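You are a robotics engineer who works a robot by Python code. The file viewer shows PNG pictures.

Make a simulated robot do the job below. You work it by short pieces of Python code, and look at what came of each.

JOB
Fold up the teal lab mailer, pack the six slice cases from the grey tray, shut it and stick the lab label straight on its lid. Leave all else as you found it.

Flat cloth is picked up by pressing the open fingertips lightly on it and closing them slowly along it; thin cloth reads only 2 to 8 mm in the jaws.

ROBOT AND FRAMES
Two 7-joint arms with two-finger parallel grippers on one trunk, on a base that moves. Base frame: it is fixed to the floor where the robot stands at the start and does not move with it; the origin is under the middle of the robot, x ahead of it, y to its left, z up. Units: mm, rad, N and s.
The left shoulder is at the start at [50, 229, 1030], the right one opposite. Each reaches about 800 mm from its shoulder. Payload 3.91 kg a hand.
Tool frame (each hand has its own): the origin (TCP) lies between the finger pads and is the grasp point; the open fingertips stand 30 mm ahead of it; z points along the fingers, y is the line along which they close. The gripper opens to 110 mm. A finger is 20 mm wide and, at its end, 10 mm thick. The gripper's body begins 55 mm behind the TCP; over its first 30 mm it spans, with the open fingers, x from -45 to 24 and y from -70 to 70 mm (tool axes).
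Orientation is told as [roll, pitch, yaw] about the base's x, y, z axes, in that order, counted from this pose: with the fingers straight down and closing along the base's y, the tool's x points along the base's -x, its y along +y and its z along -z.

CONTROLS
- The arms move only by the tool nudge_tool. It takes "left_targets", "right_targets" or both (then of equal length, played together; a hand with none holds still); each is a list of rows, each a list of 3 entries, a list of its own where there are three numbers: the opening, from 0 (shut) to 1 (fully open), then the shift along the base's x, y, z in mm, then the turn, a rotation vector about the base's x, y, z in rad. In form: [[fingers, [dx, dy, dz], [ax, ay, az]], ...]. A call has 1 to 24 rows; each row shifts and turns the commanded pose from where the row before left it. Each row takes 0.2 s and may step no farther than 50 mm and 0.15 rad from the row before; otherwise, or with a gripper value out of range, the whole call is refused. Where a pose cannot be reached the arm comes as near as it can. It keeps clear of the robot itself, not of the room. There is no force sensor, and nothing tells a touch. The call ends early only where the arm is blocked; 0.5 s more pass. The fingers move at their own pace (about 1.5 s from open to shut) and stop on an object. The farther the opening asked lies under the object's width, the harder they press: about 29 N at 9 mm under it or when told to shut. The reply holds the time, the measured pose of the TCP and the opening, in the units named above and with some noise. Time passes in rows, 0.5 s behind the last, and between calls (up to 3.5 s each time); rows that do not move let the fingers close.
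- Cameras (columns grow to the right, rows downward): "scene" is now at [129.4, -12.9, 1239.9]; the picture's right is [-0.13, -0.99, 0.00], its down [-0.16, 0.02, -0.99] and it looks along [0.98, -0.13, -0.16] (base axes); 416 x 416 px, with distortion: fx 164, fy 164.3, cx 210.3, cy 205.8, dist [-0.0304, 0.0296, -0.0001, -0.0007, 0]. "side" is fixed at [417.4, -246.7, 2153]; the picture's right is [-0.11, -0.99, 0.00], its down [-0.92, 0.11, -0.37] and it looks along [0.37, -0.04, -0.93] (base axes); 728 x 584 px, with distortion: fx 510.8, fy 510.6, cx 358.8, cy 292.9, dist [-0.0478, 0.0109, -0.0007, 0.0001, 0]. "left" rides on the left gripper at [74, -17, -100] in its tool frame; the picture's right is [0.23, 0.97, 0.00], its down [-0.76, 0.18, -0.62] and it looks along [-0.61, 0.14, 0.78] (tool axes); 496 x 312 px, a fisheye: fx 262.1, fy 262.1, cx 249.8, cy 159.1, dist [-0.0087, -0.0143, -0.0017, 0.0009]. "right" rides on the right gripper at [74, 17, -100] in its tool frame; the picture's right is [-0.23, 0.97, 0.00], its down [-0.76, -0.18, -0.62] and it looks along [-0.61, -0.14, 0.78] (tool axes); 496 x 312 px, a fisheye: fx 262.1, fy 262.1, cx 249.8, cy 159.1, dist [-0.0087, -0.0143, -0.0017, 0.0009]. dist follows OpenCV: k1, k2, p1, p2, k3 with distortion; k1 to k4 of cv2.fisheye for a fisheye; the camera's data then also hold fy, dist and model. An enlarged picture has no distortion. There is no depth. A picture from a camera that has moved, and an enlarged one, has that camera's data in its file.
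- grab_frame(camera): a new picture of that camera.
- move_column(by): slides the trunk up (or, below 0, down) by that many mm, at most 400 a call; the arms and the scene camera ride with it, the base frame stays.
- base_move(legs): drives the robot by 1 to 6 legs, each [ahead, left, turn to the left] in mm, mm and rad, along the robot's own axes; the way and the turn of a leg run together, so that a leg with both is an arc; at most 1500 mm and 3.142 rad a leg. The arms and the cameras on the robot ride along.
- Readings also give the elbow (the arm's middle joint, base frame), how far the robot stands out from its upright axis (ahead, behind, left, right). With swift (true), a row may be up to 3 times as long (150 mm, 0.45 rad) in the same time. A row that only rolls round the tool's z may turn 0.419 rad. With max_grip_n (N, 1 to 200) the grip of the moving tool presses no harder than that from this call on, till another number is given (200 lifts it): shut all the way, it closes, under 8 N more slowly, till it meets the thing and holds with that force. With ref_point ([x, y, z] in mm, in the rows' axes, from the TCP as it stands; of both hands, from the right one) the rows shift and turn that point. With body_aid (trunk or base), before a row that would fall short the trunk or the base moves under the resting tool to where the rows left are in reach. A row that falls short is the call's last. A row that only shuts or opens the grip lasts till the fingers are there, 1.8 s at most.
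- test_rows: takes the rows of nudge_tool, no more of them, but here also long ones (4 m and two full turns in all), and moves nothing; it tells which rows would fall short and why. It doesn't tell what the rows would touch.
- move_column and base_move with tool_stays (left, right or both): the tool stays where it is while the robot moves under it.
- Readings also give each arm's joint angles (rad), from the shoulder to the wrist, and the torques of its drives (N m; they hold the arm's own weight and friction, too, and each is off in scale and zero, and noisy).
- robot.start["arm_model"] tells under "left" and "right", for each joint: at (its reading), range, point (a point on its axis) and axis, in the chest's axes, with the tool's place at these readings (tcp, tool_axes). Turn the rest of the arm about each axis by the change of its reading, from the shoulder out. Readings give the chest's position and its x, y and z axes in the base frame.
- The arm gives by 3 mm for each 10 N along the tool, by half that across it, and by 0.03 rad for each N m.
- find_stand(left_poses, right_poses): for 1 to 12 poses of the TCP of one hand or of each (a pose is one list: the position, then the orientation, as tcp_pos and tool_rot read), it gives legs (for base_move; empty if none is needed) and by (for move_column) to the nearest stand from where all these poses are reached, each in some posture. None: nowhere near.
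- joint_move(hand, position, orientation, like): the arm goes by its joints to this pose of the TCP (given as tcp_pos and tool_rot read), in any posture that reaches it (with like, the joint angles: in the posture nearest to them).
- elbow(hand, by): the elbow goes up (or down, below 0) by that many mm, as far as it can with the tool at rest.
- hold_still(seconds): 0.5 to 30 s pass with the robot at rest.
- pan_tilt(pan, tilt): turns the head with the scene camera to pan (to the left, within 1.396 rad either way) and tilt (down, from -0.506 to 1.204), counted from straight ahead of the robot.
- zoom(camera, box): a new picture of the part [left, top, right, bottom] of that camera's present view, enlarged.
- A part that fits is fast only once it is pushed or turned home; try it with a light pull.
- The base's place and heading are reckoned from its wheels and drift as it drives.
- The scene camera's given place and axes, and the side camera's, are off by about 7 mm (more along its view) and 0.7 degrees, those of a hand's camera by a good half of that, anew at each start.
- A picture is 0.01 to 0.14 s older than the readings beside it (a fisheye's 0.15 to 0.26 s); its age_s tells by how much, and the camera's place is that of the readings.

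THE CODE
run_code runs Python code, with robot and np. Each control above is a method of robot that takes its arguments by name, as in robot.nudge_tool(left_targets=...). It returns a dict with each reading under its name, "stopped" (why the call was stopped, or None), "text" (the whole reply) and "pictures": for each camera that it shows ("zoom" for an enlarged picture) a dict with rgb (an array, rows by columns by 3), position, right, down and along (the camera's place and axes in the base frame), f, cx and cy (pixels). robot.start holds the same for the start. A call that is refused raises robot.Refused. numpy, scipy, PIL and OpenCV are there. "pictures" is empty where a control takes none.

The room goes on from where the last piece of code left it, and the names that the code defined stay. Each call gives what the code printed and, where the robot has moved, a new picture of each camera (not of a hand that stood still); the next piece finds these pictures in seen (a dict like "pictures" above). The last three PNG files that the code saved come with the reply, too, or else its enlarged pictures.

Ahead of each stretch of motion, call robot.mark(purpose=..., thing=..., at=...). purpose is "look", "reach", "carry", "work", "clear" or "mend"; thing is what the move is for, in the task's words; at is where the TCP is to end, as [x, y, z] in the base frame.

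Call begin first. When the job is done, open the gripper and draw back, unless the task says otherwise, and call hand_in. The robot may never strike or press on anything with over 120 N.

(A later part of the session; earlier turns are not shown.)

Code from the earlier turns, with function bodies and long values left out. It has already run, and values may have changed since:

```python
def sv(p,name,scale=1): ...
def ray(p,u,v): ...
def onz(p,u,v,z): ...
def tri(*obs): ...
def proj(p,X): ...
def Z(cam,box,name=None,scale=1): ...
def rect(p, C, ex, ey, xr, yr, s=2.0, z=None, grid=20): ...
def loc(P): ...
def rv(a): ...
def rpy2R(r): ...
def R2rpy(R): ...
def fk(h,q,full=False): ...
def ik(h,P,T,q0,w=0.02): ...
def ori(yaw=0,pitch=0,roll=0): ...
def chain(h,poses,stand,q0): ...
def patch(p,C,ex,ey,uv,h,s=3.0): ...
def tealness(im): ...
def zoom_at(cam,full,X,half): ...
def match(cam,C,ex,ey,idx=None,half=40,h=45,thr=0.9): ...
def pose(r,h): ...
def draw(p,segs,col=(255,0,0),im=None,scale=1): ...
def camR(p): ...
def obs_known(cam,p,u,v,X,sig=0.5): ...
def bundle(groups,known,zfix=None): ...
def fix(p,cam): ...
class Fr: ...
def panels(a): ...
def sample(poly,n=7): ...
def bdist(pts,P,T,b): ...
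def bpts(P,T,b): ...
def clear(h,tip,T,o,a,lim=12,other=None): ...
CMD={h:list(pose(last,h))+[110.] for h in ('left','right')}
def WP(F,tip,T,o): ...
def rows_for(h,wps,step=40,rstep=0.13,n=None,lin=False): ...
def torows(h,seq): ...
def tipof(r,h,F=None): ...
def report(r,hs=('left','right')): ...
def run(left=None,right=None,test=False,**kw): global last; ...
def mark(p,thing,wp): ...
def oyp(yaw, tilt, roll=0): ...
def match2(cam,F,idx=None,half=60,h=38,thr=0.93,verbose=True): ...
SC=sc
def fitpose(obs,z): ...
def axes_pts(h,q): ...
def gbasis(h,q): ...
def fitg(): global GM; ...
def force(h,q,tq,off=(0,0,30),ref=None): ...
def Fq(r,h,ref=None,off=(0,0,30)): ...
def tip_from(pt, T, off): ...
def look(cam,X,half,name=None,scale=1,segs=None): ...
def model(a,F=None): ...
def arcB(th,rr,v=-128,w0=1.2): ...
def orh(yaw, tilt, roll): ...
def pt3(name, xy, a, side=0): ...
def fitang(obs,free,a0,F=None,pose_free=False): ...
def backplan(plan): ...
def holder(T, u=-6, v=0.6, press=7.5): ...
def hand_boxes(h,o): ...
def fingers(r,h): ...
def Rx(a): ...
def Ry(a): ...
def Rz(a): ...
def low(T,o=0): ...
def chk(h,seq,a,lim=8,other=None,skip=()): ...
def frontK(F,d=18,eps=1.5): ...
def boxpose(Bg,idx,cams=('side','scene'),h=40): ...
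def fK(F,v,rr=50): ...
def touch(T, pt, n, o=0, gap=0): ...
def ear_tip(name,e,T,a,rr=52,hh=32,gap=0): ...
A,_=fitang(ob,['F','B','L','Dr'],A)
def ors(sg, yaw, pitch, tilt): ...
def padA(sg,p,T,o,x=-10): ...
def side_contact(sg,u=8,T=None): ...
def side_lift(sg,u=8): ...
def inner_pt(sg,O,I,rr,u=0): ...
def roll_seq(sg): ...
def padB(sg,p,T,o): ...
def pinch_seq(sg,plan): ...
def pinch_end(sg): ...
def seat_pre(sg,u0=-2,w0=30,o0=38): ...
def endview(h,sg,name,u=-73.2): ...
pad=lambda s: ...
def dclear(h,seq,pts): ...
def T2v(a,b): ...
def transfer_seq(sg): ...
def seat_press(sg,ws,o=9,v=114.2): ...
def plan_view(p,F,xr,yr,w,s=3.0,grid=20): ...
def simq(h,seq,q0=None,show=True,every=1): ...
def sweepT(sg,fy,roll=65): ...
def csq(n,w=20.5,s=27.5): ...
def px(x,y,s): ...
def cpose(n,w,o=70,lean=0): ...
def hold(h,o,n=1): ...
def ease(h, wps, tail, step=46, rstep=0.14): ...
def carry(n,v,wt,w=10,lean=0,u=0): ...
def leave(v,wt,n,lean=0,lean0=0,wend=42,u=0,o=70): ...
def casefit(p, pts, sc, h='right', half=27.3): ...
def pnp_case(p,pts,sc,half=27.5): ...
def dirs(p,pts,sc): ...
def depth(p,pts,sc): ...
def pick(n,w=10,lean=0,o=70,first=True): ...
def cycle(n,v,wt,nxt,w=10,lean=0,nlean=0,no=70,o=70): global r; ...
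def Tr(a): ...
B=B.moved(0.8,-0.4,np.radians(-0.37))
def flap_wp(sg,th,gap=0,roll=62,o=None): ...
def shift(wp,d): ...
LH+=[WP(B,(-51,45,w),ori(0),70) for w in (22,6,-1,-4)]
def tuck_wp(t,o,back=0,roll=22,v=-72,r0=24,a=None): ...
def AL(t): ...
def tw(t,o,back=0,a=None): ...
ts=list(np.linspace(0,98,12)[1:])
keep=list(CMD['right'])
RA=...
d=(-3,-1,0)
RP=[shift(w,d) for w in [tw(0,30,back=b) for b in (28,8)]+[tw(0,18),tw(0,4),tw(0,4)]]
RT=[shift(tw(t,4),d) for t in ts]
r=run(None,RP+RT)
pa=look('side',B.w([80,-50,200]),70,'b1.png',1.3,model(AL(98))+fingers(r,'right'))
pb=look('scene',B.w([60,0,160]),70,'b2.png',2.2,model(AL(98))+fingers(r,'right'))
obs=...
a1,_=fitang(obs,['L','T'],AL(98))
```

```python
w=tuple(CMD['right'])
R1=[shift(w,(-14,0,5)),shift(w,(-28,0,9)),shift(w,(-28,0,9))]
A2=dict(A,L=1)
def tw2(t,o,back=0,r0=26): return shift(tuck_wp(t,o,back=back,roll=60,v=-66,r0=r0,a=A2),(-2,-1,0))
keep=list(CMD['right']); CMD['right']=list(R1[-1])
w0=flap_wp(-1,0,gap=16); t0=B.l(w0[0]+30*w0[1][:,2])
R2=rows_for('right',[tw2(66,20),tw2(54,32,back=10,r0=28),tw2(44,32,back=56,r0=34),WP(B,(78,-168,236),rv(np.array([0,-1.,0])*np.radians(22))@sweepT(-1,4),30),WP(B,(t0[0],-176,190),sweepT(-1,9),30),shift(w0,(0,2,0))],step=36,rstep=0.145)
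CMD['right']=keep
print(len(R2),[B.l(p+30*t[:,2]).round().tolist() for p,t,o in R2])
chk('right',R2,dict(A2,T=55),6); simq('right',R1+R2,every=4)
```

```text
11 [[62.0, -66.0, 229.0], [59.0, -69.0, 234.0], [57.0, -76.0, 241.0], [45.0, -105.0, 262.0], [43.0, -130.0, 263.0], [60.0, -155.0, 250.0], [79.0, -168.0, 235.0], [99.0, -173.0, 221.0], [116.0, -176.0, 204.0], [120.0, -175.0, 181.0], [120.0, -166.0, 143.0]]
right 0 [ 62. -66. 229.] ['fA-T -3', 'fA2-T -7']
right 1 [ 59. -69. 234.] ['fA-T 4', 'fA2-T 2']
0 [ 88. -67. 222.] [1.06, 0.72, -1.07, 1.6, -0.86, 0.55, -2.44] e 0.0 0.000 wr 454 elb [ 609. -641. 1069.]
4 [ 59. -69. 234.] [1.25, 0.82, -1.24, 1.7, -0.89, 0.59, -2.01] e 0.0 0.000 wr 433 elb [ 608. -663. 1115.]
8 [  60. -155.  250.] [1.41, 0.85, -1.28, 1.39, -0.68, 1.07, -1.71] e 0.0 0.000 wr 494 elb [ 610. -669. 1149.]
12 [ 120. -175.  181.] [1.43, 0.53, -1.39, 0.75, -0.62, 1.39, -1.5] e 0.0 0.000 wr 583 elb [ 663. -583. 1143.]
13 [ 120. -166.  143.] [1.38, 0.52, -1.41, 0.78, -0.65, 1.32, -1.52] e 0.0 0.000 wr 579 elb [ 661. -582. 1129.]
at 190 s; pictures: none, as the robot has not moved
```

```python
def flap_wp(sg,th,gap=0,roll=62,o=None,f0=17):
    nm='Dl' if sg>0 else 'Dr'; a=dict(A); a[nm]=th
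    fy=np.interp(th,[0,50,90],[f0,0.7*f0,0]); T=sweepT(sg,fy,roll); back=-sg*T[:,1]
    d=52 if th<=90 else 42
    c=pt3(nm,(145+78/SC,sg*(105.5+d/SC)),a,-0.8); n=pt3(nm,(222,sg*150),a,-1)-pt3(nm,(222,sg*150),a,0); n/=np.linalg.norm(n)
    ul=pt3('L',(222,0),a)[0]
    if o is None: o=float(np.interp(th,[0,60,90],[30,44,50])) if th<=90 else float(min(50,ul+np.interp(th,[90,125,135],[8,2.5,1.5])-c[0]))
    k=o/2+(9 if th<=90 else 0.5)
    return WP(B,c+gap*n-9*T[:,0]+k*back,T,o)
keep=list(CMD['right']); CMD['right']=list(R1[-1])
w0=flap_wp(-1,0,gap=15); t0=B.l(w0[0]+30*w0[1][:,2])
R2=rows_for('right',[tw2(66,20),tw2(54,32,back=10,r0=28),tw2(44,32,back=56,r0=34),WP(B,(78,-170,238),rv(np.array([0,-1.,0])*np.radians(22))@sweepT(-1,8),30),WP(B,(t0[0],-178,192),sweepT(-1,16),30),shift(w0,(0,2,0))],step=34,rstep=0.145)
CMD['right']=keep
chk('right',R2[2:],dict(A2,T=55),6)
mark('work','tuck flap of the mailer',R1[-1]); r=run(None,R1)
pa=look('side',B.w([80,-50,200]),70,'b0.png',1.3,model(dict(A2,T=97,L=-2))+fingers(r,'right'))
mark('reach','right dust flap of the mailer',R2[-1]); r=run(None,R2)
pa=look('side',B.w([70,-60,180]),75,'b1.png',1.3,model(dict(A2,T=52))+fingers(r,'right'))
pb=look('scene',B.w([60,-30,160]),70,'b2.png',2.2,model(dict(A2,T=52))+fingers(r,'right'))
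```

```text
right 1 [ 49. -97. 257.] ['fB-T 6']
t 190.6 rows 3
left tip [-51.9  45.1   4.4] err [-0.9  0.1  8.4] rot err [-0.1  0.  -0. ] open 69.6 q [1.58, 0.42, -1.88, 1.79, 1.51, -1.27, 1.55] elb [-75. 329. 316.] tq [6.77, 0.22, 1.96, -1.4, -0.4, 0.53, 0.04]
right tip [ 73.2 -68.  225.8] err [-1.2 -1.   0.2] rot err [-0.2 -0.  -0.1] open 4.6 q [1.07, 0.77, -1.08, 1.66, -0.88, 0.53, -2.39] elb [-289. -409.  211.] tq [15.81, 3.0, 7.49, 0.53, 0.25, -0.83, -0.14]
t 193.5 rows 12
left tip [-51.9  45.    4.4] err [-0.9  0.   8.4] rot err [-0.1  0.  -0. ] open 69.6 q [1.57, 0.41, -1.89, 1.78, 1.5, -1.26, 1.55] elb [-75. 329. 320.] tq [6.6, -0.51, 1.46, -1.73, -0.33, 0.52, 0.06]
right tip [ 115.7 -169.5  143.6] err [-1.8 -1.2  0.9] rot err [0.  0.2 0.1] open 30.4 q [1.35, 0.63, -1.4, 0.98, -0.68, 1.14, -1.41] elb [-237. -383.  272.] tq [18.23, 1.25, 5.81, 0.47, 0.57, -0.17, -0.05]
at 193 s; pictures: scene, right, side, b0.png, b1.png, b2.png
```

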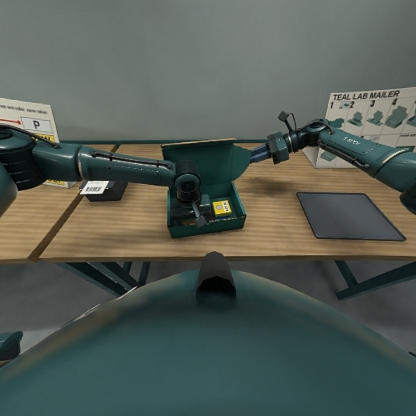

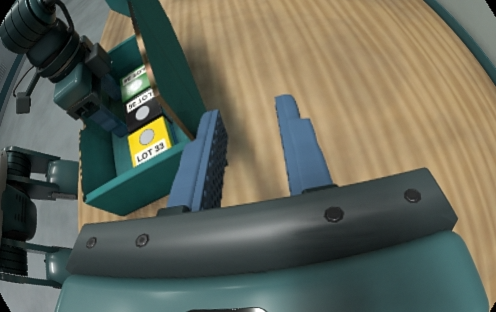

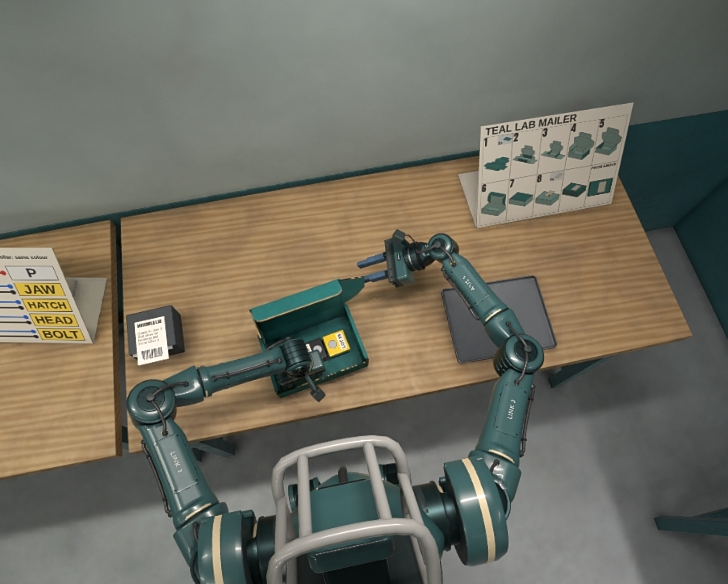

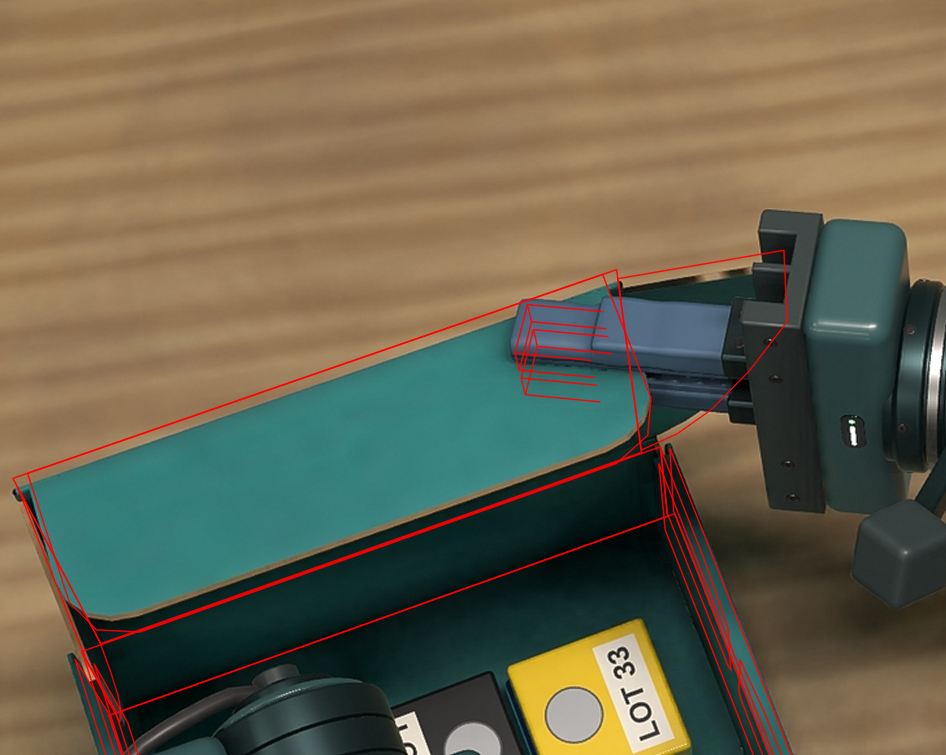

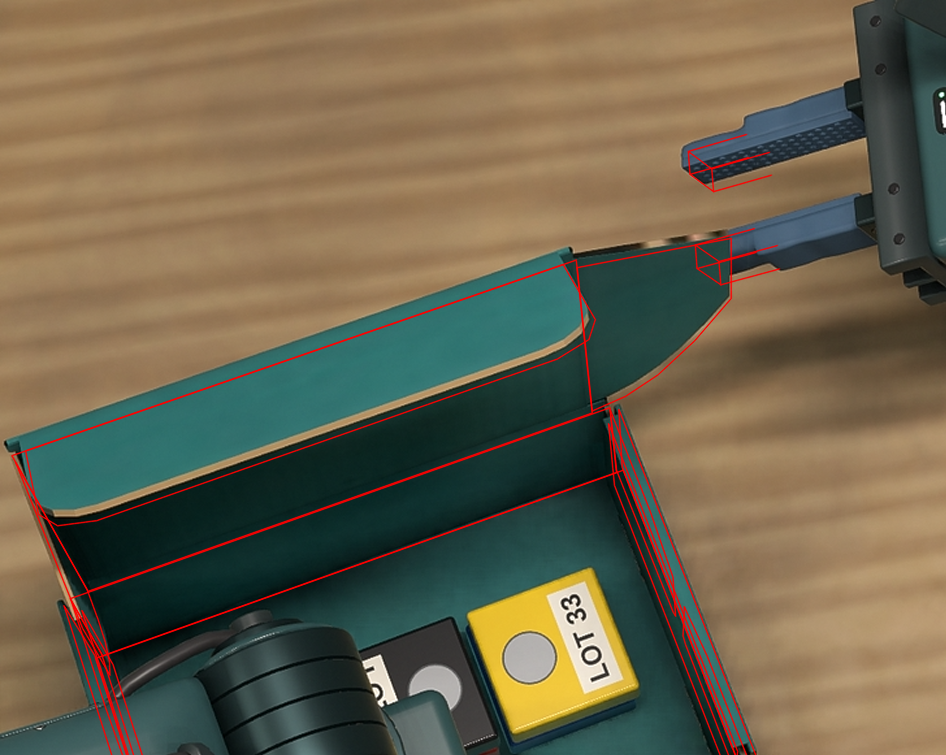

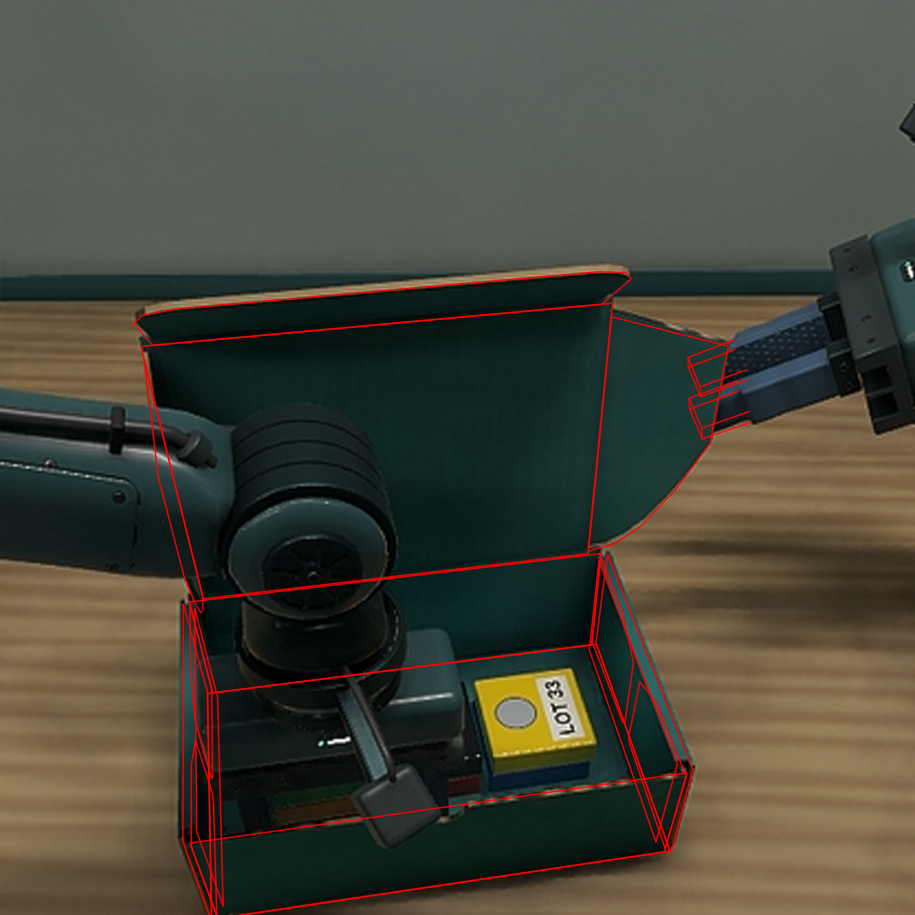

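```python
A.update(L=-0.2,T=52)
ths=[0,12,26,41,56,71,85,99,112,124,133,138]
RS=[shift(flap_wp(-1,t),(-0.5,np.interp(t,[0,70,130],[3,2,1.5]),0)) for t in ths]
chk('right',RS,lambda i:dict(A,Dr=ths[i]),6,other=('left',[tuple(CMD['left'])]),skip=('-Dr','fB-L','fB2-L','fA-L'))
mark('work','right dust flap of the mailer',RS[-1]); r=run(None,RS)
pa=look('side',B.w([60,-70,170]),62,'b1.png',1.3,model(dict(A,Dr=138))+fingers(r,'right'))
pb=look('scene',B.w([60,-70,160]),45,'b2.png',2.2,model(dict(A,Dr=138))+fingers(r,'right'))
```

```text
right 9 [ 68. -87. 144.] ['fA2-L 0']
right 10 [ 69. -82. 144.] ['fA2-L -1']
right 11 [ 71. -80. 144.] ['fA2-L -1']
t 196.3 rows 12
left tip [-51.8  45.    4.4] err [-0.8  0.   8.4] rot err [0.1 0.  0.1] open 69.6 q [1.57, 0.42, -1.89, 1.78, 1.5, -1.26, 1.55] elb [-73. 332. 316.] tq [6.48, -0.39, 1.61, -1.23, -0.31, 0.6, 0.04]
right tip [ 68.4 -81.4 146.9] err [-2.2 -1.9  2.8] rot err [0.1 0.1 0.1] open 30.6 q [1.35, 0.53, -1.4, 1.07, -0.7, 1.25, -1.44] elb [-217. -361.  267.] tq [18.25, -1.36, 6.57, 1.45, 0.98, -0.61, -0.06]
at 196 s; pictures: scene, right, side, b1.png, b2.png
```

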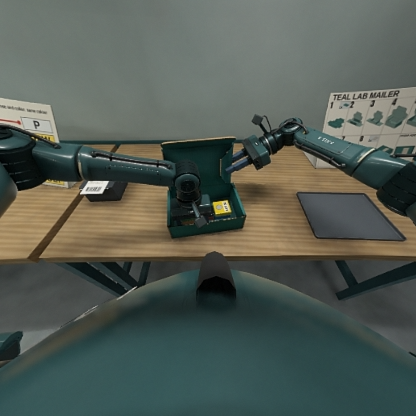

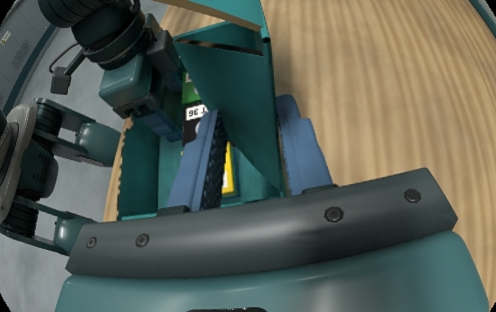

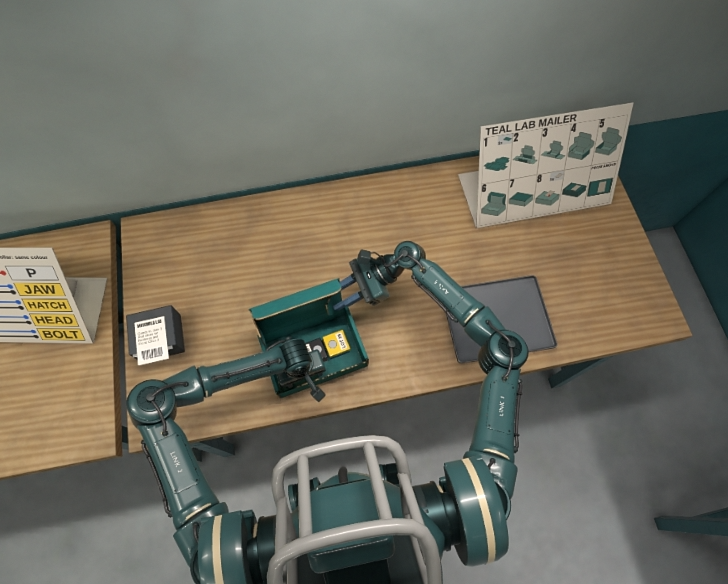

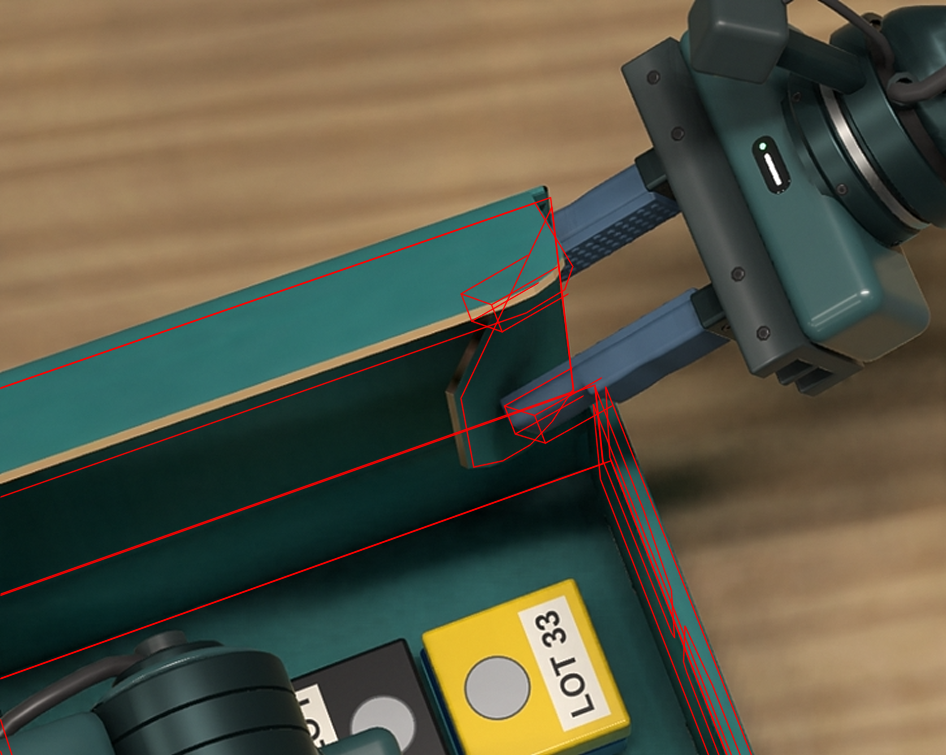

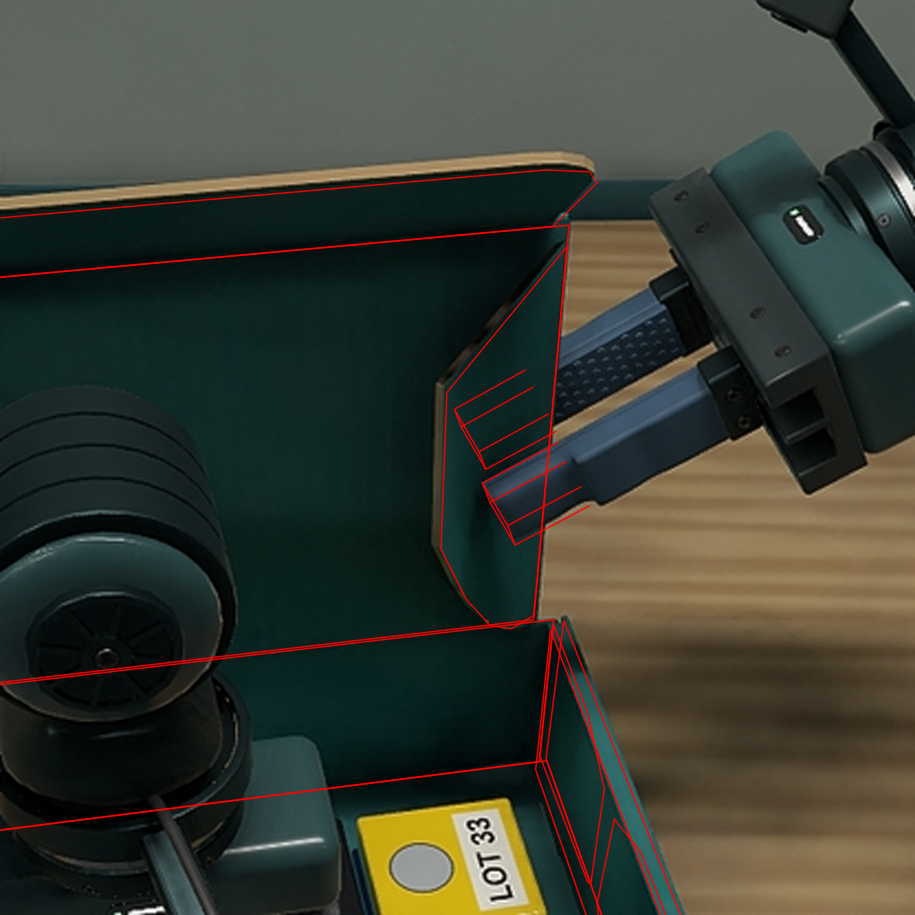

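```python
A.update(Dr=93,L=0,T=51)
B=B.moved(1.0,0.5,0)
def Aphi(phi,T,a=None): a=dict(a or A); a['L']=180-a['B']-phi; a['T']=T; return a
def push_wp(phi,T,p=25,o=48,v=-62,gap=0,r=46):
    a=Aphi(phi,T); Tm=ori(90,p,0); back=-Tm[:,1]
    outer=(T-phi)<p; rr=r if outer else r-9
    c=pt3('T',(290+rr/SC,v/SC),a,-0.8)
    return WP(B,c+back*(o/2+(9.5 if outer else 0.5))-gap*Tm[:,2],Tm,o)
def lid_wp(phi,p=22,o=60,v=-62,s=110,dz=0):
    a=Aphi(phi,90); Tm=ori(90,p,0); back=-Tm[:,1]
    c=pt3('L',(145+s/SC,v/SC),a,-0.8); return WP(B,c-back*(o/2+0.5)+[0,0,dz],Tm,o)
PT=[(93,51),(86,53),(79,55),(72,58),(65,61),(58,66),(52,71),(46,78),(40,86),(35,93),(31,98),(29,100)]
LC=[push_wp(*x) for x in PT]
for x,w in zip(PT+[(25,101),(20,100)],LC+[push_wp(25,101),push_wp(20,100)]):
    a=Aphi(*x); tp=B.l(w[0]+30*w[1][:,2]); print(x,tp.round(1),'tucktip',pt3('T',(354.6,0),a).round(1),clear('left',tp,B.R.T@w[1],w[2],a,6))
for phi,o in((25,48),(20,50),(15,60),(8,62),(0,62)):
    w=lid_wp(phi,o=o,p=24); tp=B.l(w[0]+30*w[1][:,2]); print(phi,tp.round(1),clear('left',tp,B.R.T@w[1],w[2],Aphi(phi,84+phi*0.55),6))
RB=rows_for('right',[flap_wp(-1,122),flap_wp(-1,100),WP(B,(62,-130,144),sweepT(-1,0,61),48),WP(B,(88,-146,122),sweepT(-1,2,59),20),WP(B,(101,-132,76),sweepT(-1,1,56),0),WP(B,(100,-98,44),sweepT(-1,0,55),0),WP(B,(96.5,-66,21),sweepT(-1,0,55),0)],step=26)
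LU=[WP(B,(-51,45,10),ori(0),70),WP(B,(-51,45,48),ori(0),66)]
keep=list(CMD['left']); CMD['left']=list(LU[-1])
LU+=rows_for('left',[WP(B,(-52,42,98),ori(5,1,0),60),WP(B,(-42,5,200),ori(45,14,0),50),WP(B,(0,-42,288),ori(80,23,0),48),WP(B,(42,-58,298),ori(89,25,0),48),push_wp(93,51,gap=12)],step=44,rstep=0.145)
CMD['left']=keep
print(len(RB),len(LU)); chk('right',RB[3:],A,6); chk('left',LU[1:],A,8,other=('right',RB[1:]))
simq('right',RB,every=4); simq('left',LU+LC,every=4)
```

```text
(93, 51) [ 84.6 -62.  265.5] tucktip [ 38.9   0.  263.6] ['fA-T -1']
(86, 53) [ 62.1 -62.  259.8] tucktip [ 14.6   0.  255.3] ['fA-T -1']
(79, 55) [ 40.7 -62.  251.2] tucktip [ -8.1   0.  243.9] ['fA-T -1']
(72, 58) [ 20.4 -62.  239.1] tucktip [-29.3   0.  228.6] ['fA-T -1']
(65, 61) [  2.2 -62.  224.7] tucktip [-47.8   0.  210.7] ['fA-T -1']
(58, 66) [-13.5 -62.  206.5] tucktip [-63.2   0.  188.4] ['fA-T -0']
(52, 71) [-24.3 -62.  189. ] tucktip [-72.9   0.  167.3] ['fA-T -0']
(46, 78) [-32.2 -62.  170.3] tucktip [-78.1   0.  143.8] ['fA-T -0']
(40, 86) [-37.3 -62.  151.8] tucktip [-78.5   0.  120. ] ['fA-T -0']
(35, 93) [-39.2 -62.  136.7] tucktip [-75.6   0.  101.4] ['fA-T -0', 'fB-L 4']
(31, 98) [-39.7 -62.  125.2] tucktip [-72.   0.  88.] ['fA-T -1', 'fB-L 2']
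(29, 100) [-39.9 -62.  119.7] tucktip [-70.3   0.   81.9] ['fA-T -1', 'fB-L 1']
(25, 101) [-41.5 -62.  109.6] tucktip [-69.5   0.   71.1] ['fA-T -1', 'fB-L -1']
(20, 100) [-43.9 -62.   97.1] tucktip [-69.9   0.   58.3] ['fA-T -1', 'fB-L -2']
25 [-41.6 -62.  110.2] ['fA-T -2', 'fB-L -1']
20 [-46.3 -62.  100.9] ['fA-T 1', 'fB-L -1']
15 [-53.9 -62.   89.8] ['fA-F 4', 'fB-L -1']
8 [-57.6 -62.   76.2] ['fB-L -1']
0 [-58.8 -62.   60.9] ['fB-L -0']
10 15
right 4 [ 100. -104.   49.] ['fB2-B 5']
right 5 [ 99. -85.  34.] ['fB2-B 3', 'fB2-eBr 3', 'fB2-Or 5']
right 6 [ 97. -66.  21.] ['fB2-B 0', 'fB2-eBr 0', 'fB2-Or 2']
left 13 [ 80. -62. 276.] ['fA-T 4']
0 [ 68. -99. 145.] [1.35, 0.56, -1.39, 1.07, -0.69, 1.27, -1.45] e 0.0 0.000 wr 546 elb [ 655. -593. 1122.]
4 [  93. -144.  107.] [1.34, 0.48, -1.42, 0.8, -0.73, 1.38, -1.58] e 0.0 0.000 wr 578 elb [ 663. -571. 1118.]
8 [ 99. -85.  34.] [1.26, 0.31, -1.46, 0.68, -0.78, 1.29, -1.65] e 0.0 0.000 wr 589 elb [ 670. -521. 1089.]
9 [ 97. -66.  21.] [1.23, 0.29, -1.46, 0.69, -0.78, 1.24, -1.64] e 0.0 0.000 wr 587 elb [ 669. -513. 1081.]
0 [-51.  45.  10.] [1.58, 0.42, -1.88, 1.8, 1.51, -1.27, 1.56] e 0.0 0.000 wr 411 elb [ 629.  122. 1177.]
4 [-50.  32. 141.] [1.83, 0.43, -1.73, 1.88, 1.68, -1.43, 1.94] e 0.0 0.000 wr 392 elb [ 620.  123. 1250.]
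8 [-40.  -1. 213.] [1.99, 0.31, -1.69, 1.82, 1.7, -1.51, 2.53] e 0.0 0.000 wr 407 elb [ 617.   88. 1300.]
12 [  4. -44. 290.] [2.14, 0.15, -1.71, 1.53, 1.73, -1.53, 2.94] e 0.0 0.000 wr 467 elb [ 606.   38. 1345.]
16 [ 62. -62. 260.] [2.11, 0.06, -1.87, 1.33, 1.73, -1.39, 2.97] e 0.0 0.000 wr 504 elb [ 615.   10. 1335.]
20 [-14. -62. 206.] [2.62, -0.27, -2.43, 1.66, 2.4, -0.77, 2.97] e 0.0 0.000 wr 442 elb [ 513.  -90. 1428.]
22 [-32. -62. 170.] [2.65, -0.37, -2.48, 1.73, 2.5, -0.63, 2.97] e 1.3 0.014 wr 425 elb [ 502. -121. 1423.]
23 [-37. -62. 152.] [2.62, -0.37, -2.49, 1.75, 2.49, -0.6, 2.97] e 4.5 0.046 wr 422 elb [ 510. -120. 1418.]
24 [-39. -62. 137.] [2.58, -0.37, -2.5, 1.75, 2.47, -0.58, 2.97] e 6.8 0.069 wr 422 elb [ 519. -119. 1412.]
25 [-40. -62. 125.] [2.55, -0.37, -2.51, 1.75, 2.46, -0.57, 2.97] e 8.4 0.086 wr 422 elb [ 526. -119. 1407.]
26 [-40. -62. 120.] [2.54, -0.37, -2.51, 1.75, 2.46, -0.56, 2.97] e 9.1 0.094 wr 423 elb [ 529. -118. 1404.]
at 196 s; pictures: none, as the robot has not moved
```

```python
def push_wp(phi,T,p=25,o=48,v=-62,gap=0,r=46):
    a=Aphi(phi,T); Tm=ori(-90,p,0); back=Tm[:,1]
    outer=(T-phi)<p; rr=r if outer else r-9
    c=pt3('T',(290+rr/SC,v/SC),a,-0.8)
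    return WP(B,c+back*(o/2+(9.5 if outer else 0.5))-gap*Tm[:,2],Tm,o)
def lid_wp(phi,p=24,o=60,v=-62,s=110,dz=0):
    a=Aphi(phi,90); Tm=ori(-90,p,0); back=Tm[:,1]
    c=pt3('L',(145+s/SC,v/SC),a,-0.8); return WP(B,c-back*(o/2+0.5)+[0,0,dz],Tm,o)
LC=[push_wp(*x) for x in PT]
RB=rows_for('right',[flap_wp(-1,122),flap_wp(-1,100),WP(B,(62,-130,144),sweepT(-1,0,60),48),WP(B,(88,-146,120),sweepT(-1,4,56),20),WP(B,(101,-130,76),sweepT(-1,3,52),0),WP(B,(100,-98,46),sweepT(-1,0,51),0),WP(B,(96.5,-67,18),sweepT(-1,0,51),0)],step=26)
LU=[WP(B,(-51,45,10),ori(0),70),WP(B,(-51,45,48),ori(0),66)]
keep=list(CMD['left']); CMD['left']=list(LU[-1])
LU+=rows_for('left',[WP(B,(-52,42,98),ori(-5,1,0),60),WP(B,(-44,5,200),ori(-45,14,0),50),WP(B,(-2,-42,290),ori(-80,23,0),48),WP(B,(42,-58,300),ori(-89,25,0),48),push_wp(93,51,gap=16)],step=44,rstep=0.145)
CMD['left']=keep
print(len(RB),len(LU)); chk('right',RB[3:],A,6); chk('left',LU[1:],A,8,other=('right',RB[1:]))
chk('left',LC,lambda i:Aphi(*PT[i]),6,other=('right',[RB[-1]]),skip=('fB-T',))
simq('right',RB,every=4); simq('left',LU+LC+[lid_wp(15),lid_wp(0)],every=4)
_=run(LU,RB,test=True)
```

```text
9 15
right 4 [ 99. -86.  35.] ['fB2-B 3', 'fB2-L 5', 'fB2-eBr 3', 'fB2-Or 5']
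right 5 [ 96. -67.  18.] ['fB2-B 0', 'fB2-L 5', 'fB2-eBr 0', 'fB2-Or 2']
left 13 [ 78. -62. 280.] ['fB-T 6']
left 9 [-39. -62. 137.] ['fA-L 4']
left 10 [-40. -62. 125.] ['fA-L 2']
left 11 [-40. -62. 120.] ['fA-L 1']
0 [  67. -102.  145.] [1.35, 0.56, -1.39, 1.06, -0.69, 1.28, -1.46] e 0.0 0.000 wr 546 elb [ 655. -594. 1122.]
4 [  97. -139.   93.] [1.35, 0.48, -1.45, 0.84, -0.78, 1.31, -1.52] e 0.0 0.000 wr 573 elb [ 664. -571. 1120.]
8 [ 96. -67.  18.] [1.26, 0.3, -1.5, 0.73, -0.83, 1.21, -1.59] e 0.0 0.000 wr 584 elb [ 671. -515. 1088.]
0 [-51.  45.  10.] [1.58, 0.42, -1.88, 1.8, 1.51, -1.27, 1.56] e 0.0 0.000 wr 411 elb [ 629.  122. 1177.]
4 [-51.  33. 141.] [1.82, 0.41, -1.72, 1.86, 1.68, -1.48, 1.28] e 0.0 0.000 wr 396 elb [ 623.  117. 1248.]
8 [-42.  -0. 213.] [1.94, 0.31, -1.64, 1.82, 1.66, -1.56, 0.8] e 0.0 0.000 wr 407 elb [ 622.   87. 1288.]
12 [  1. -43. 291.] [2.05, 0.16, -1.59, 1.54, 1.63, -1.64, 0.13] e 0.0 0.000 wr 466 elb [ 619.   41. 1321.]
16 [ 62. -62. 260.] [1.97, 0.09, -1.66, 1.33, 1.54, -1.54, -0.16] e 0.0 0.000 wr 504 elb [ 633.   20. 1297.]
20 [-14. -62. 206.] [1.94, 0.11, -1.69, 1.66, 1.5, -1.52, 0.15] e 0.0 0.000 wr 442 elb [ 636.   27. 1288.]
24 [-39. -62. 137.] [1.84, 0.08, -1.78, 1.77, 1.38, -1.46, 0.31] e 0.0 0.000 wr 418 elb [ 646.   19. 1259.]
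28 [-58. -62.  61.] [1.72, 0.04, -1.9, 1.79, 1.25, -1.38, 0.42] e 0.0 0.000 wr 413 elb [ 654.    7. 1219.]
every row is in reach
at 196 s; pictures: scene, side
```

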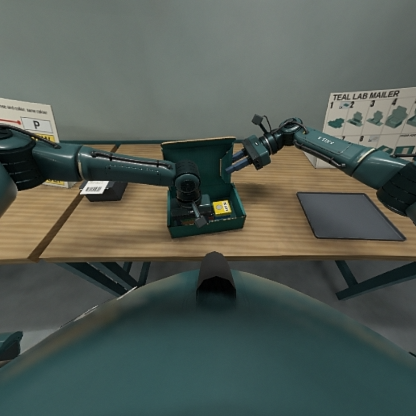

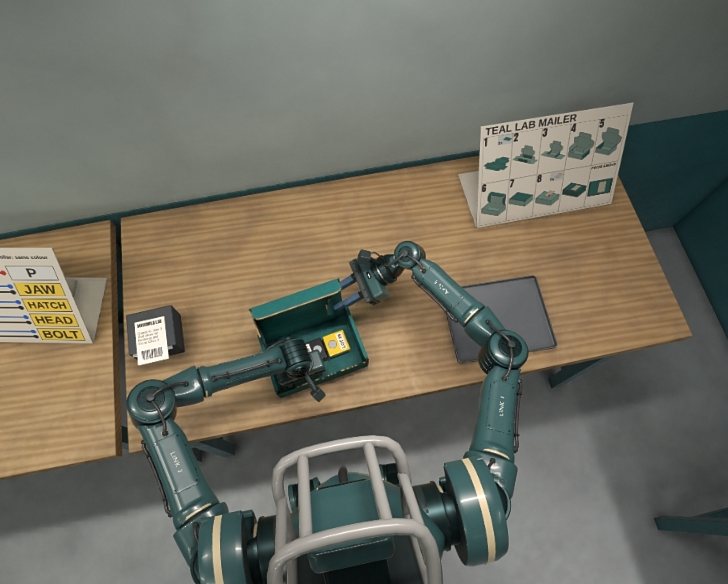

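```python
s=[flap_wp(-1,122),flap_wp(-1,100),WP(B,(62,-126,144),sweepT(-1,0,60),48),WP(B,(78,-144,132),sweepT(-1,3,58),34)]
mark('clear','right dust flap of the mailer',s[-1]); r=run(None,s)
pa=look('side',B.w([40,-30,150]),80,'b1.png',1.5,model(A))
pb=look('scene',B.w([40,-20,140]),62,'b2.png',2.4,model(A))
```

```text
t 198.0 rows 4
left tip [-52.8  44.5   4.4] err [-0.8 -0.   8.4] rot err [-0.1 -0.   0.1] open 69.6 q [1.57, 0.41, -1.89, 1.78, 1.5, -1.26, 1.56] elb [-75. 329. 319.] tq [6.73, -0.04, 1.25, -1.46, -0.29, 0.53, 0.05]
right tip [  77.4 -144.2  135.1] err [-0.6 -0.2  3.1] rot err [-0.1 -0.1  0.4] open 33.6 q [1.36, 0.58, -1.4, 0.97, -0.74, 1.32, -1.48] elb [-227. -371.  271.] tq [17.9, 1.51, 6.07, 0.9, 0.71, -0.22, -0.1]
at 198 s; pictures: scene, right, side, b1.png, b2.png
```

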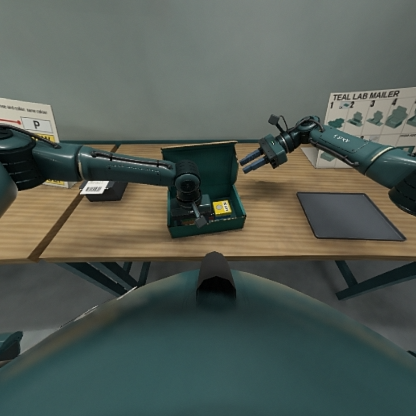

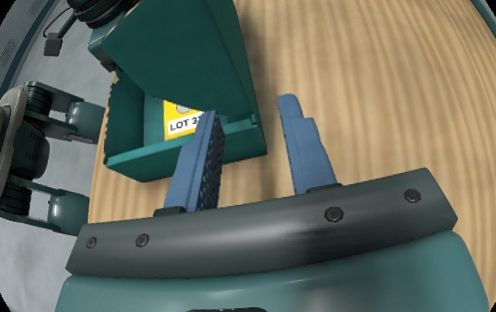

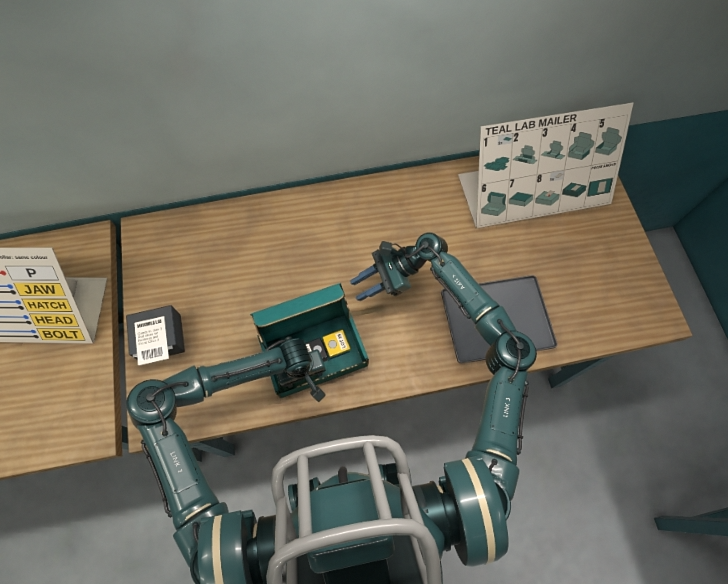

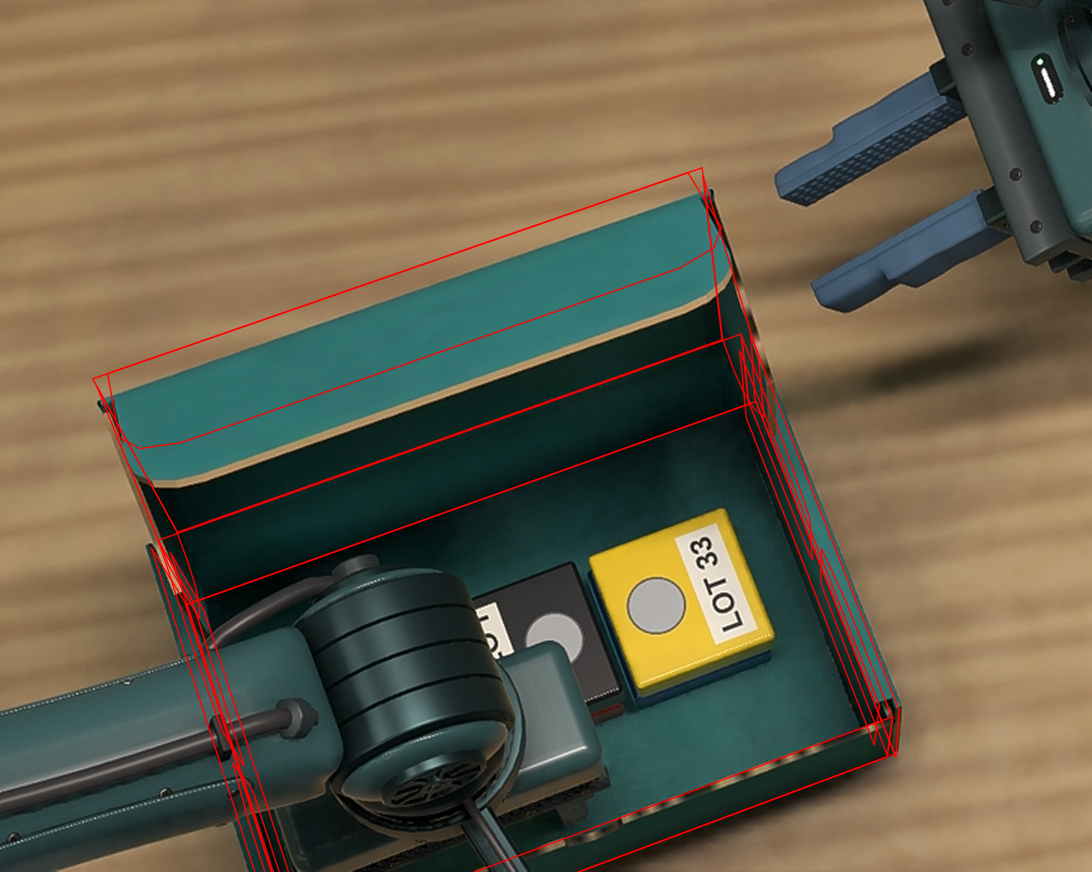

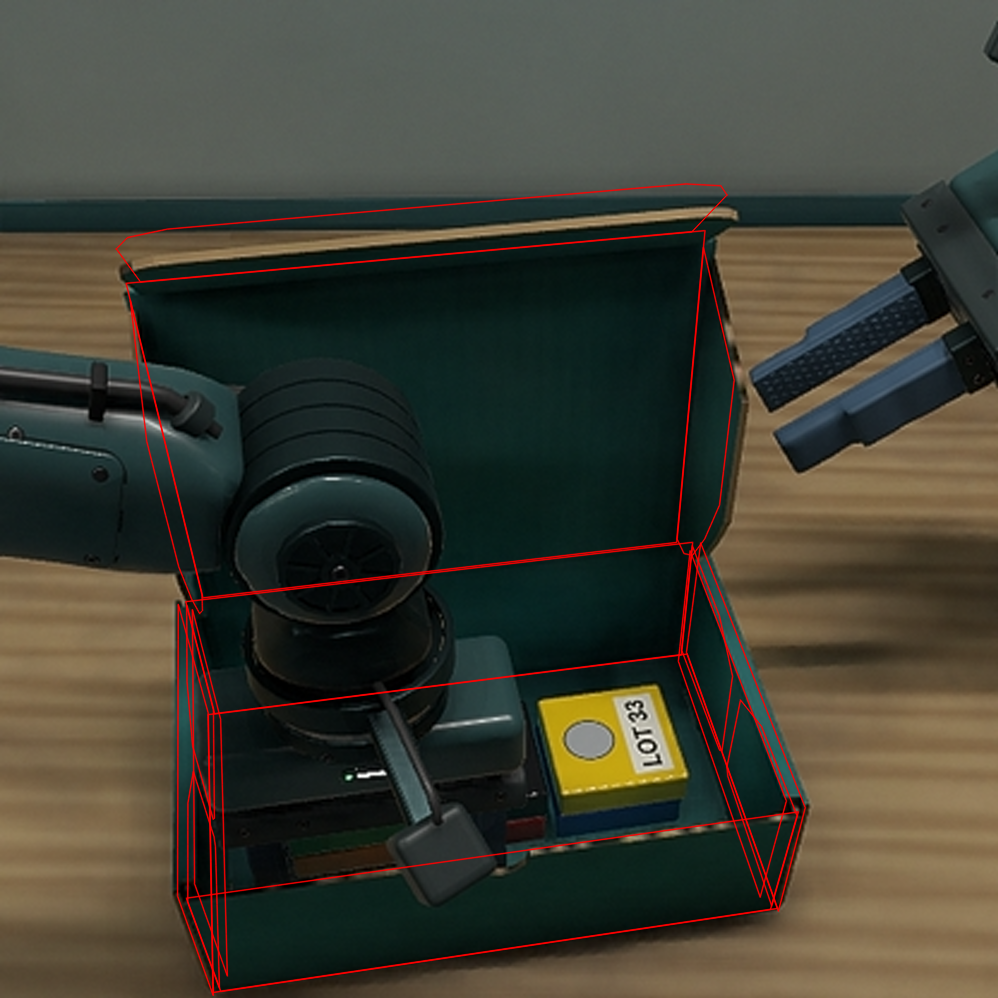

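```python
obs=[(pa,*px(711,193,1.5),'L',(290,-105.5),0),(pa,*px(101,404,1.5),'L',(290,105.5),0),(pa,*px(176,486,1.5),'T',(354.6,82),0),(pa,*px(690,310,1.5),'T',(354.6,-82),0),(pb,*px(700,212,2.4),'T',(354.6,-82),0),(pb,*px(746,400,2.4),'Dr',(263,-165.3),0),(pb,*px(729,521,2.4),'Dr',(209,-165.3),0),(pa,*px(177,592,1.5),'Dl',(263,165.3),0)]
a1,_=fitang(obs,['L','T','Dr','Dl'],dict(A,L=4))
print(pt3('Dr',(263,-165.3),a1),pt3('Dl',(263,165.3),a1))
pa2=look('side',B.w([45,-107,170]),35,'b1.png',1.3,model(a1)[-3:-2])
pb2=look('scene',B.w([45,-107,150]),35,'b2.png',2.2,model(a1)[-3:-2])
```

```text
{'L': 3.9, 'T': 50.9, 'Dr': 90.2, 'Dl': 92.7}  res [0.2 0.5 5.9 1.4 1.6 0.7 0.7 0.2]
[  17.2 -107.   191.4] [ 17.3 104.4 191.4]
at 198 s; pictures: b1.png, b2.png
```

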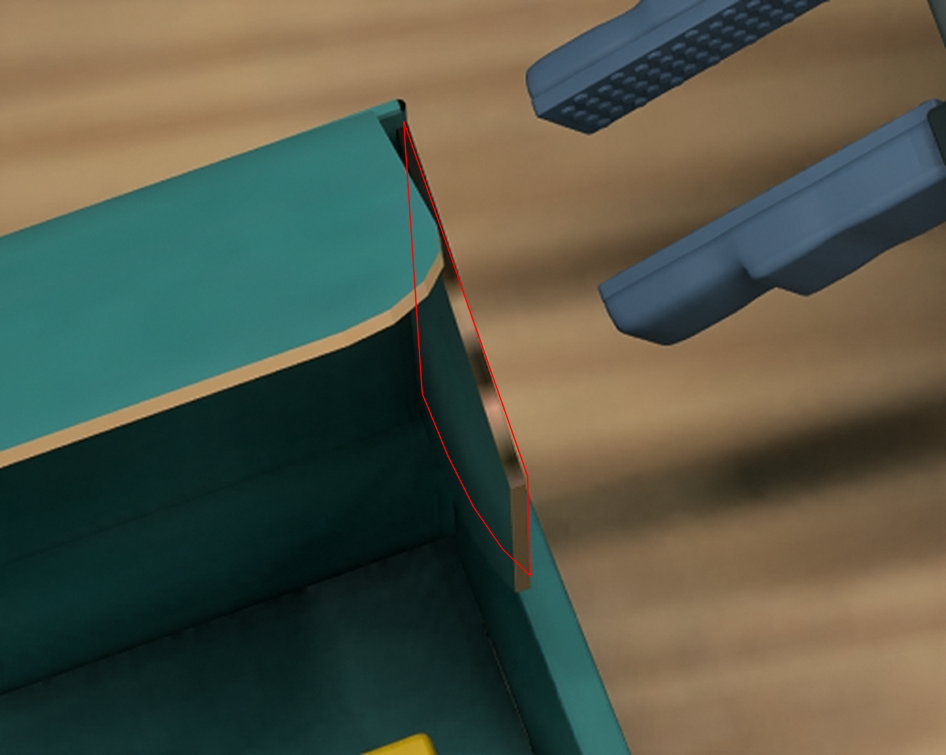

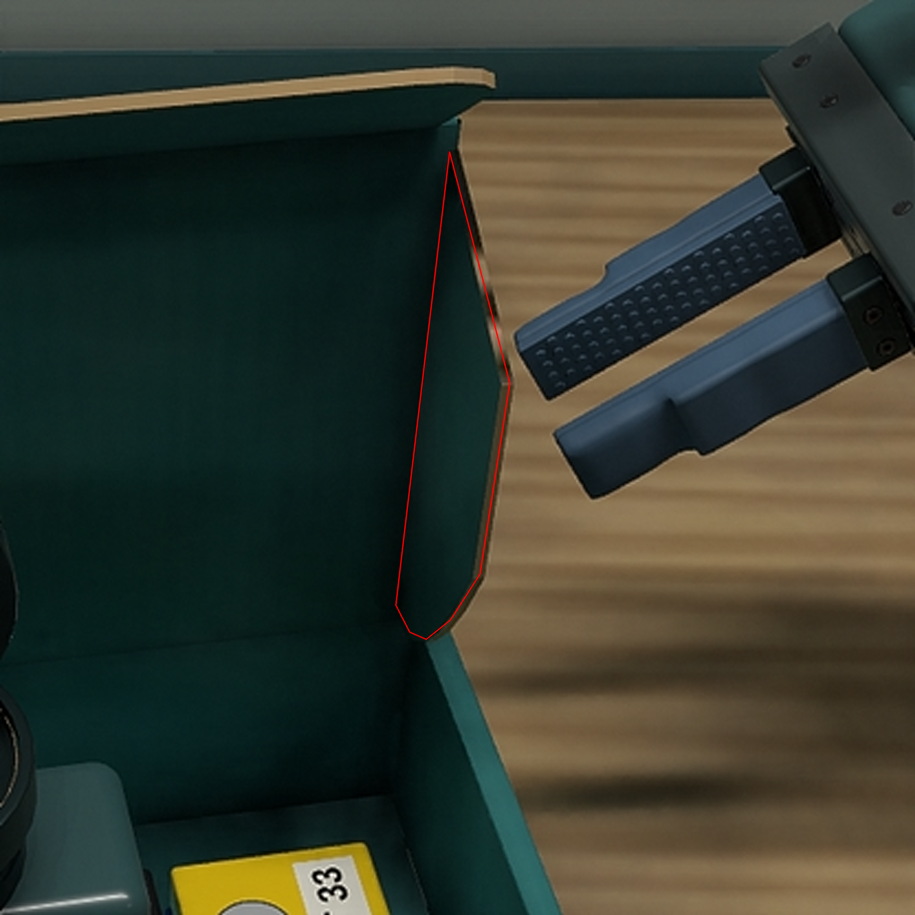

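```python
for p,sc,pts in((pa2,1.3,[(530,588,137),(515,590,137),(526,486,191.5),(522,600,74.5),(583,752,74.5),(627,750,74.5)]),(pb2,2.2,[(484,579,137),(474,577,137),(512,385,191.5),(428,645,74.5),(530,912,74.5),(558,910,74.5)])):
    print([B.l(onz(p,*px(x,y,sc),858.2+w)).round(1).tolist() for x,y,w in pts])
```

```text
[[15.7, -106.2, 137.0], [16.3, -103.6, 137.0], [15.4, -106.2, 191.5], [34.4, -110.7, 74.5], [2.4, -110.9, 74.5], [-0.2, -118.7, 74.5]]
[[15.5, -107.3, 137.0], [16.6, -105.2, 137.0], [16.3, -107.3, 191.5], [62.0, -112.0, 74.5], [-37.3, -111.7, 74.5], [-37.9, -118.7, 74.5]]
at 198 s; pictures: none, as the robot has not moved
```

```python
A.update(L=3.9,T=51,Dr=91,Dl=92.7)
RB=rows_for('right',[WP(B,(92,-146,112),sweepT(-1,4,56),16),WP(B,(101,-130,76),sweepT(-1,3,52),0),WP(B,(100,-98,46),sweepT(-1,0,51),0),WP(B,(96.5,-67,18),sweepT(-1,0,51),0)],n=9)
LU=[WP(B,(-52,44.5,10),ori(0),70),WP(B,(-52,44.5,48),ori(0),66)]
keep=list(CMD['left']); CMD['left']=list(LU[-1])
LU+=rows_for('left',[WP(B,(-53,42,98),ori(-5,1,0),60),WP(B,(-50,5,200),ori(-45,14,0),50),WP(B,(-14,-42,286),ori(-80,23,0),48),WP(B,(30,-58,297),ori(-89,25,0),48),push_wp(89,51,gap=14)],step=44,rstep=0.145)
CMD['left']=keep
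print(len(RB),len(LU)); chk('right',RB,A,3); chk('left',LU[1:],A,8,other=('right',RB[1:]))
mark('reach','tuck flap of the mailer',LU[-1]); r=run(LU,RB)
pa=look('side',B.w([40,-30,150]),80,'b1.png',1.5,model(A)+fingers(r,'left')+fingers(r,'right'))
pb=look('scene',B.w([40,-20,160]),70,'b2.png',2.4,model(A)+fingers(r,'left'))
sv(robot.zoom(camera='right',box=[130,0,370,240])['pictures']['zoom'],'a0.png',1.4)
```

```text
9 15
right 7 [ 99. -81.  31.] ['fB2-B 2', 'fB2-eBr 2']
right 8 [ 96. -67.  18.] ['fB2-B 0', 'fB2-eBr 0', 'fB2-Or 2']
left 13 [ 66. -62. 276.] ['fB-T 5']
t 202.0 rows 15
left tip [ 68.2 -64.  274.8] err [ 1.9 -2.  -1.2] rot err [0.1 0.2 0.3] open 47.4 q [1.98, 0.07, -1.65, 1.28, 1.54, -1.56, -0.2] elb [-100.  227.  444.] tq [19.26, 1.6, 8.6, -2.61, -0.25, -0.05, 0.03]
right tip [ 95.7 -68.5  19.3] err [-0.8 -1.5  1.3] rot err [-0.2  0.3 -0.2] open 0.1 q [1.26, 0.29, -1.52, 0.72, -0.81, 1.22, -1.6] elb [-190. -295.  234.] tq [18.1, 0.84, 4.73, 0.77, 0.56, -0.15, -0.08]
at 202 s; pictures: scene, right, left, side, b1.png, b2.png, a0.png
```

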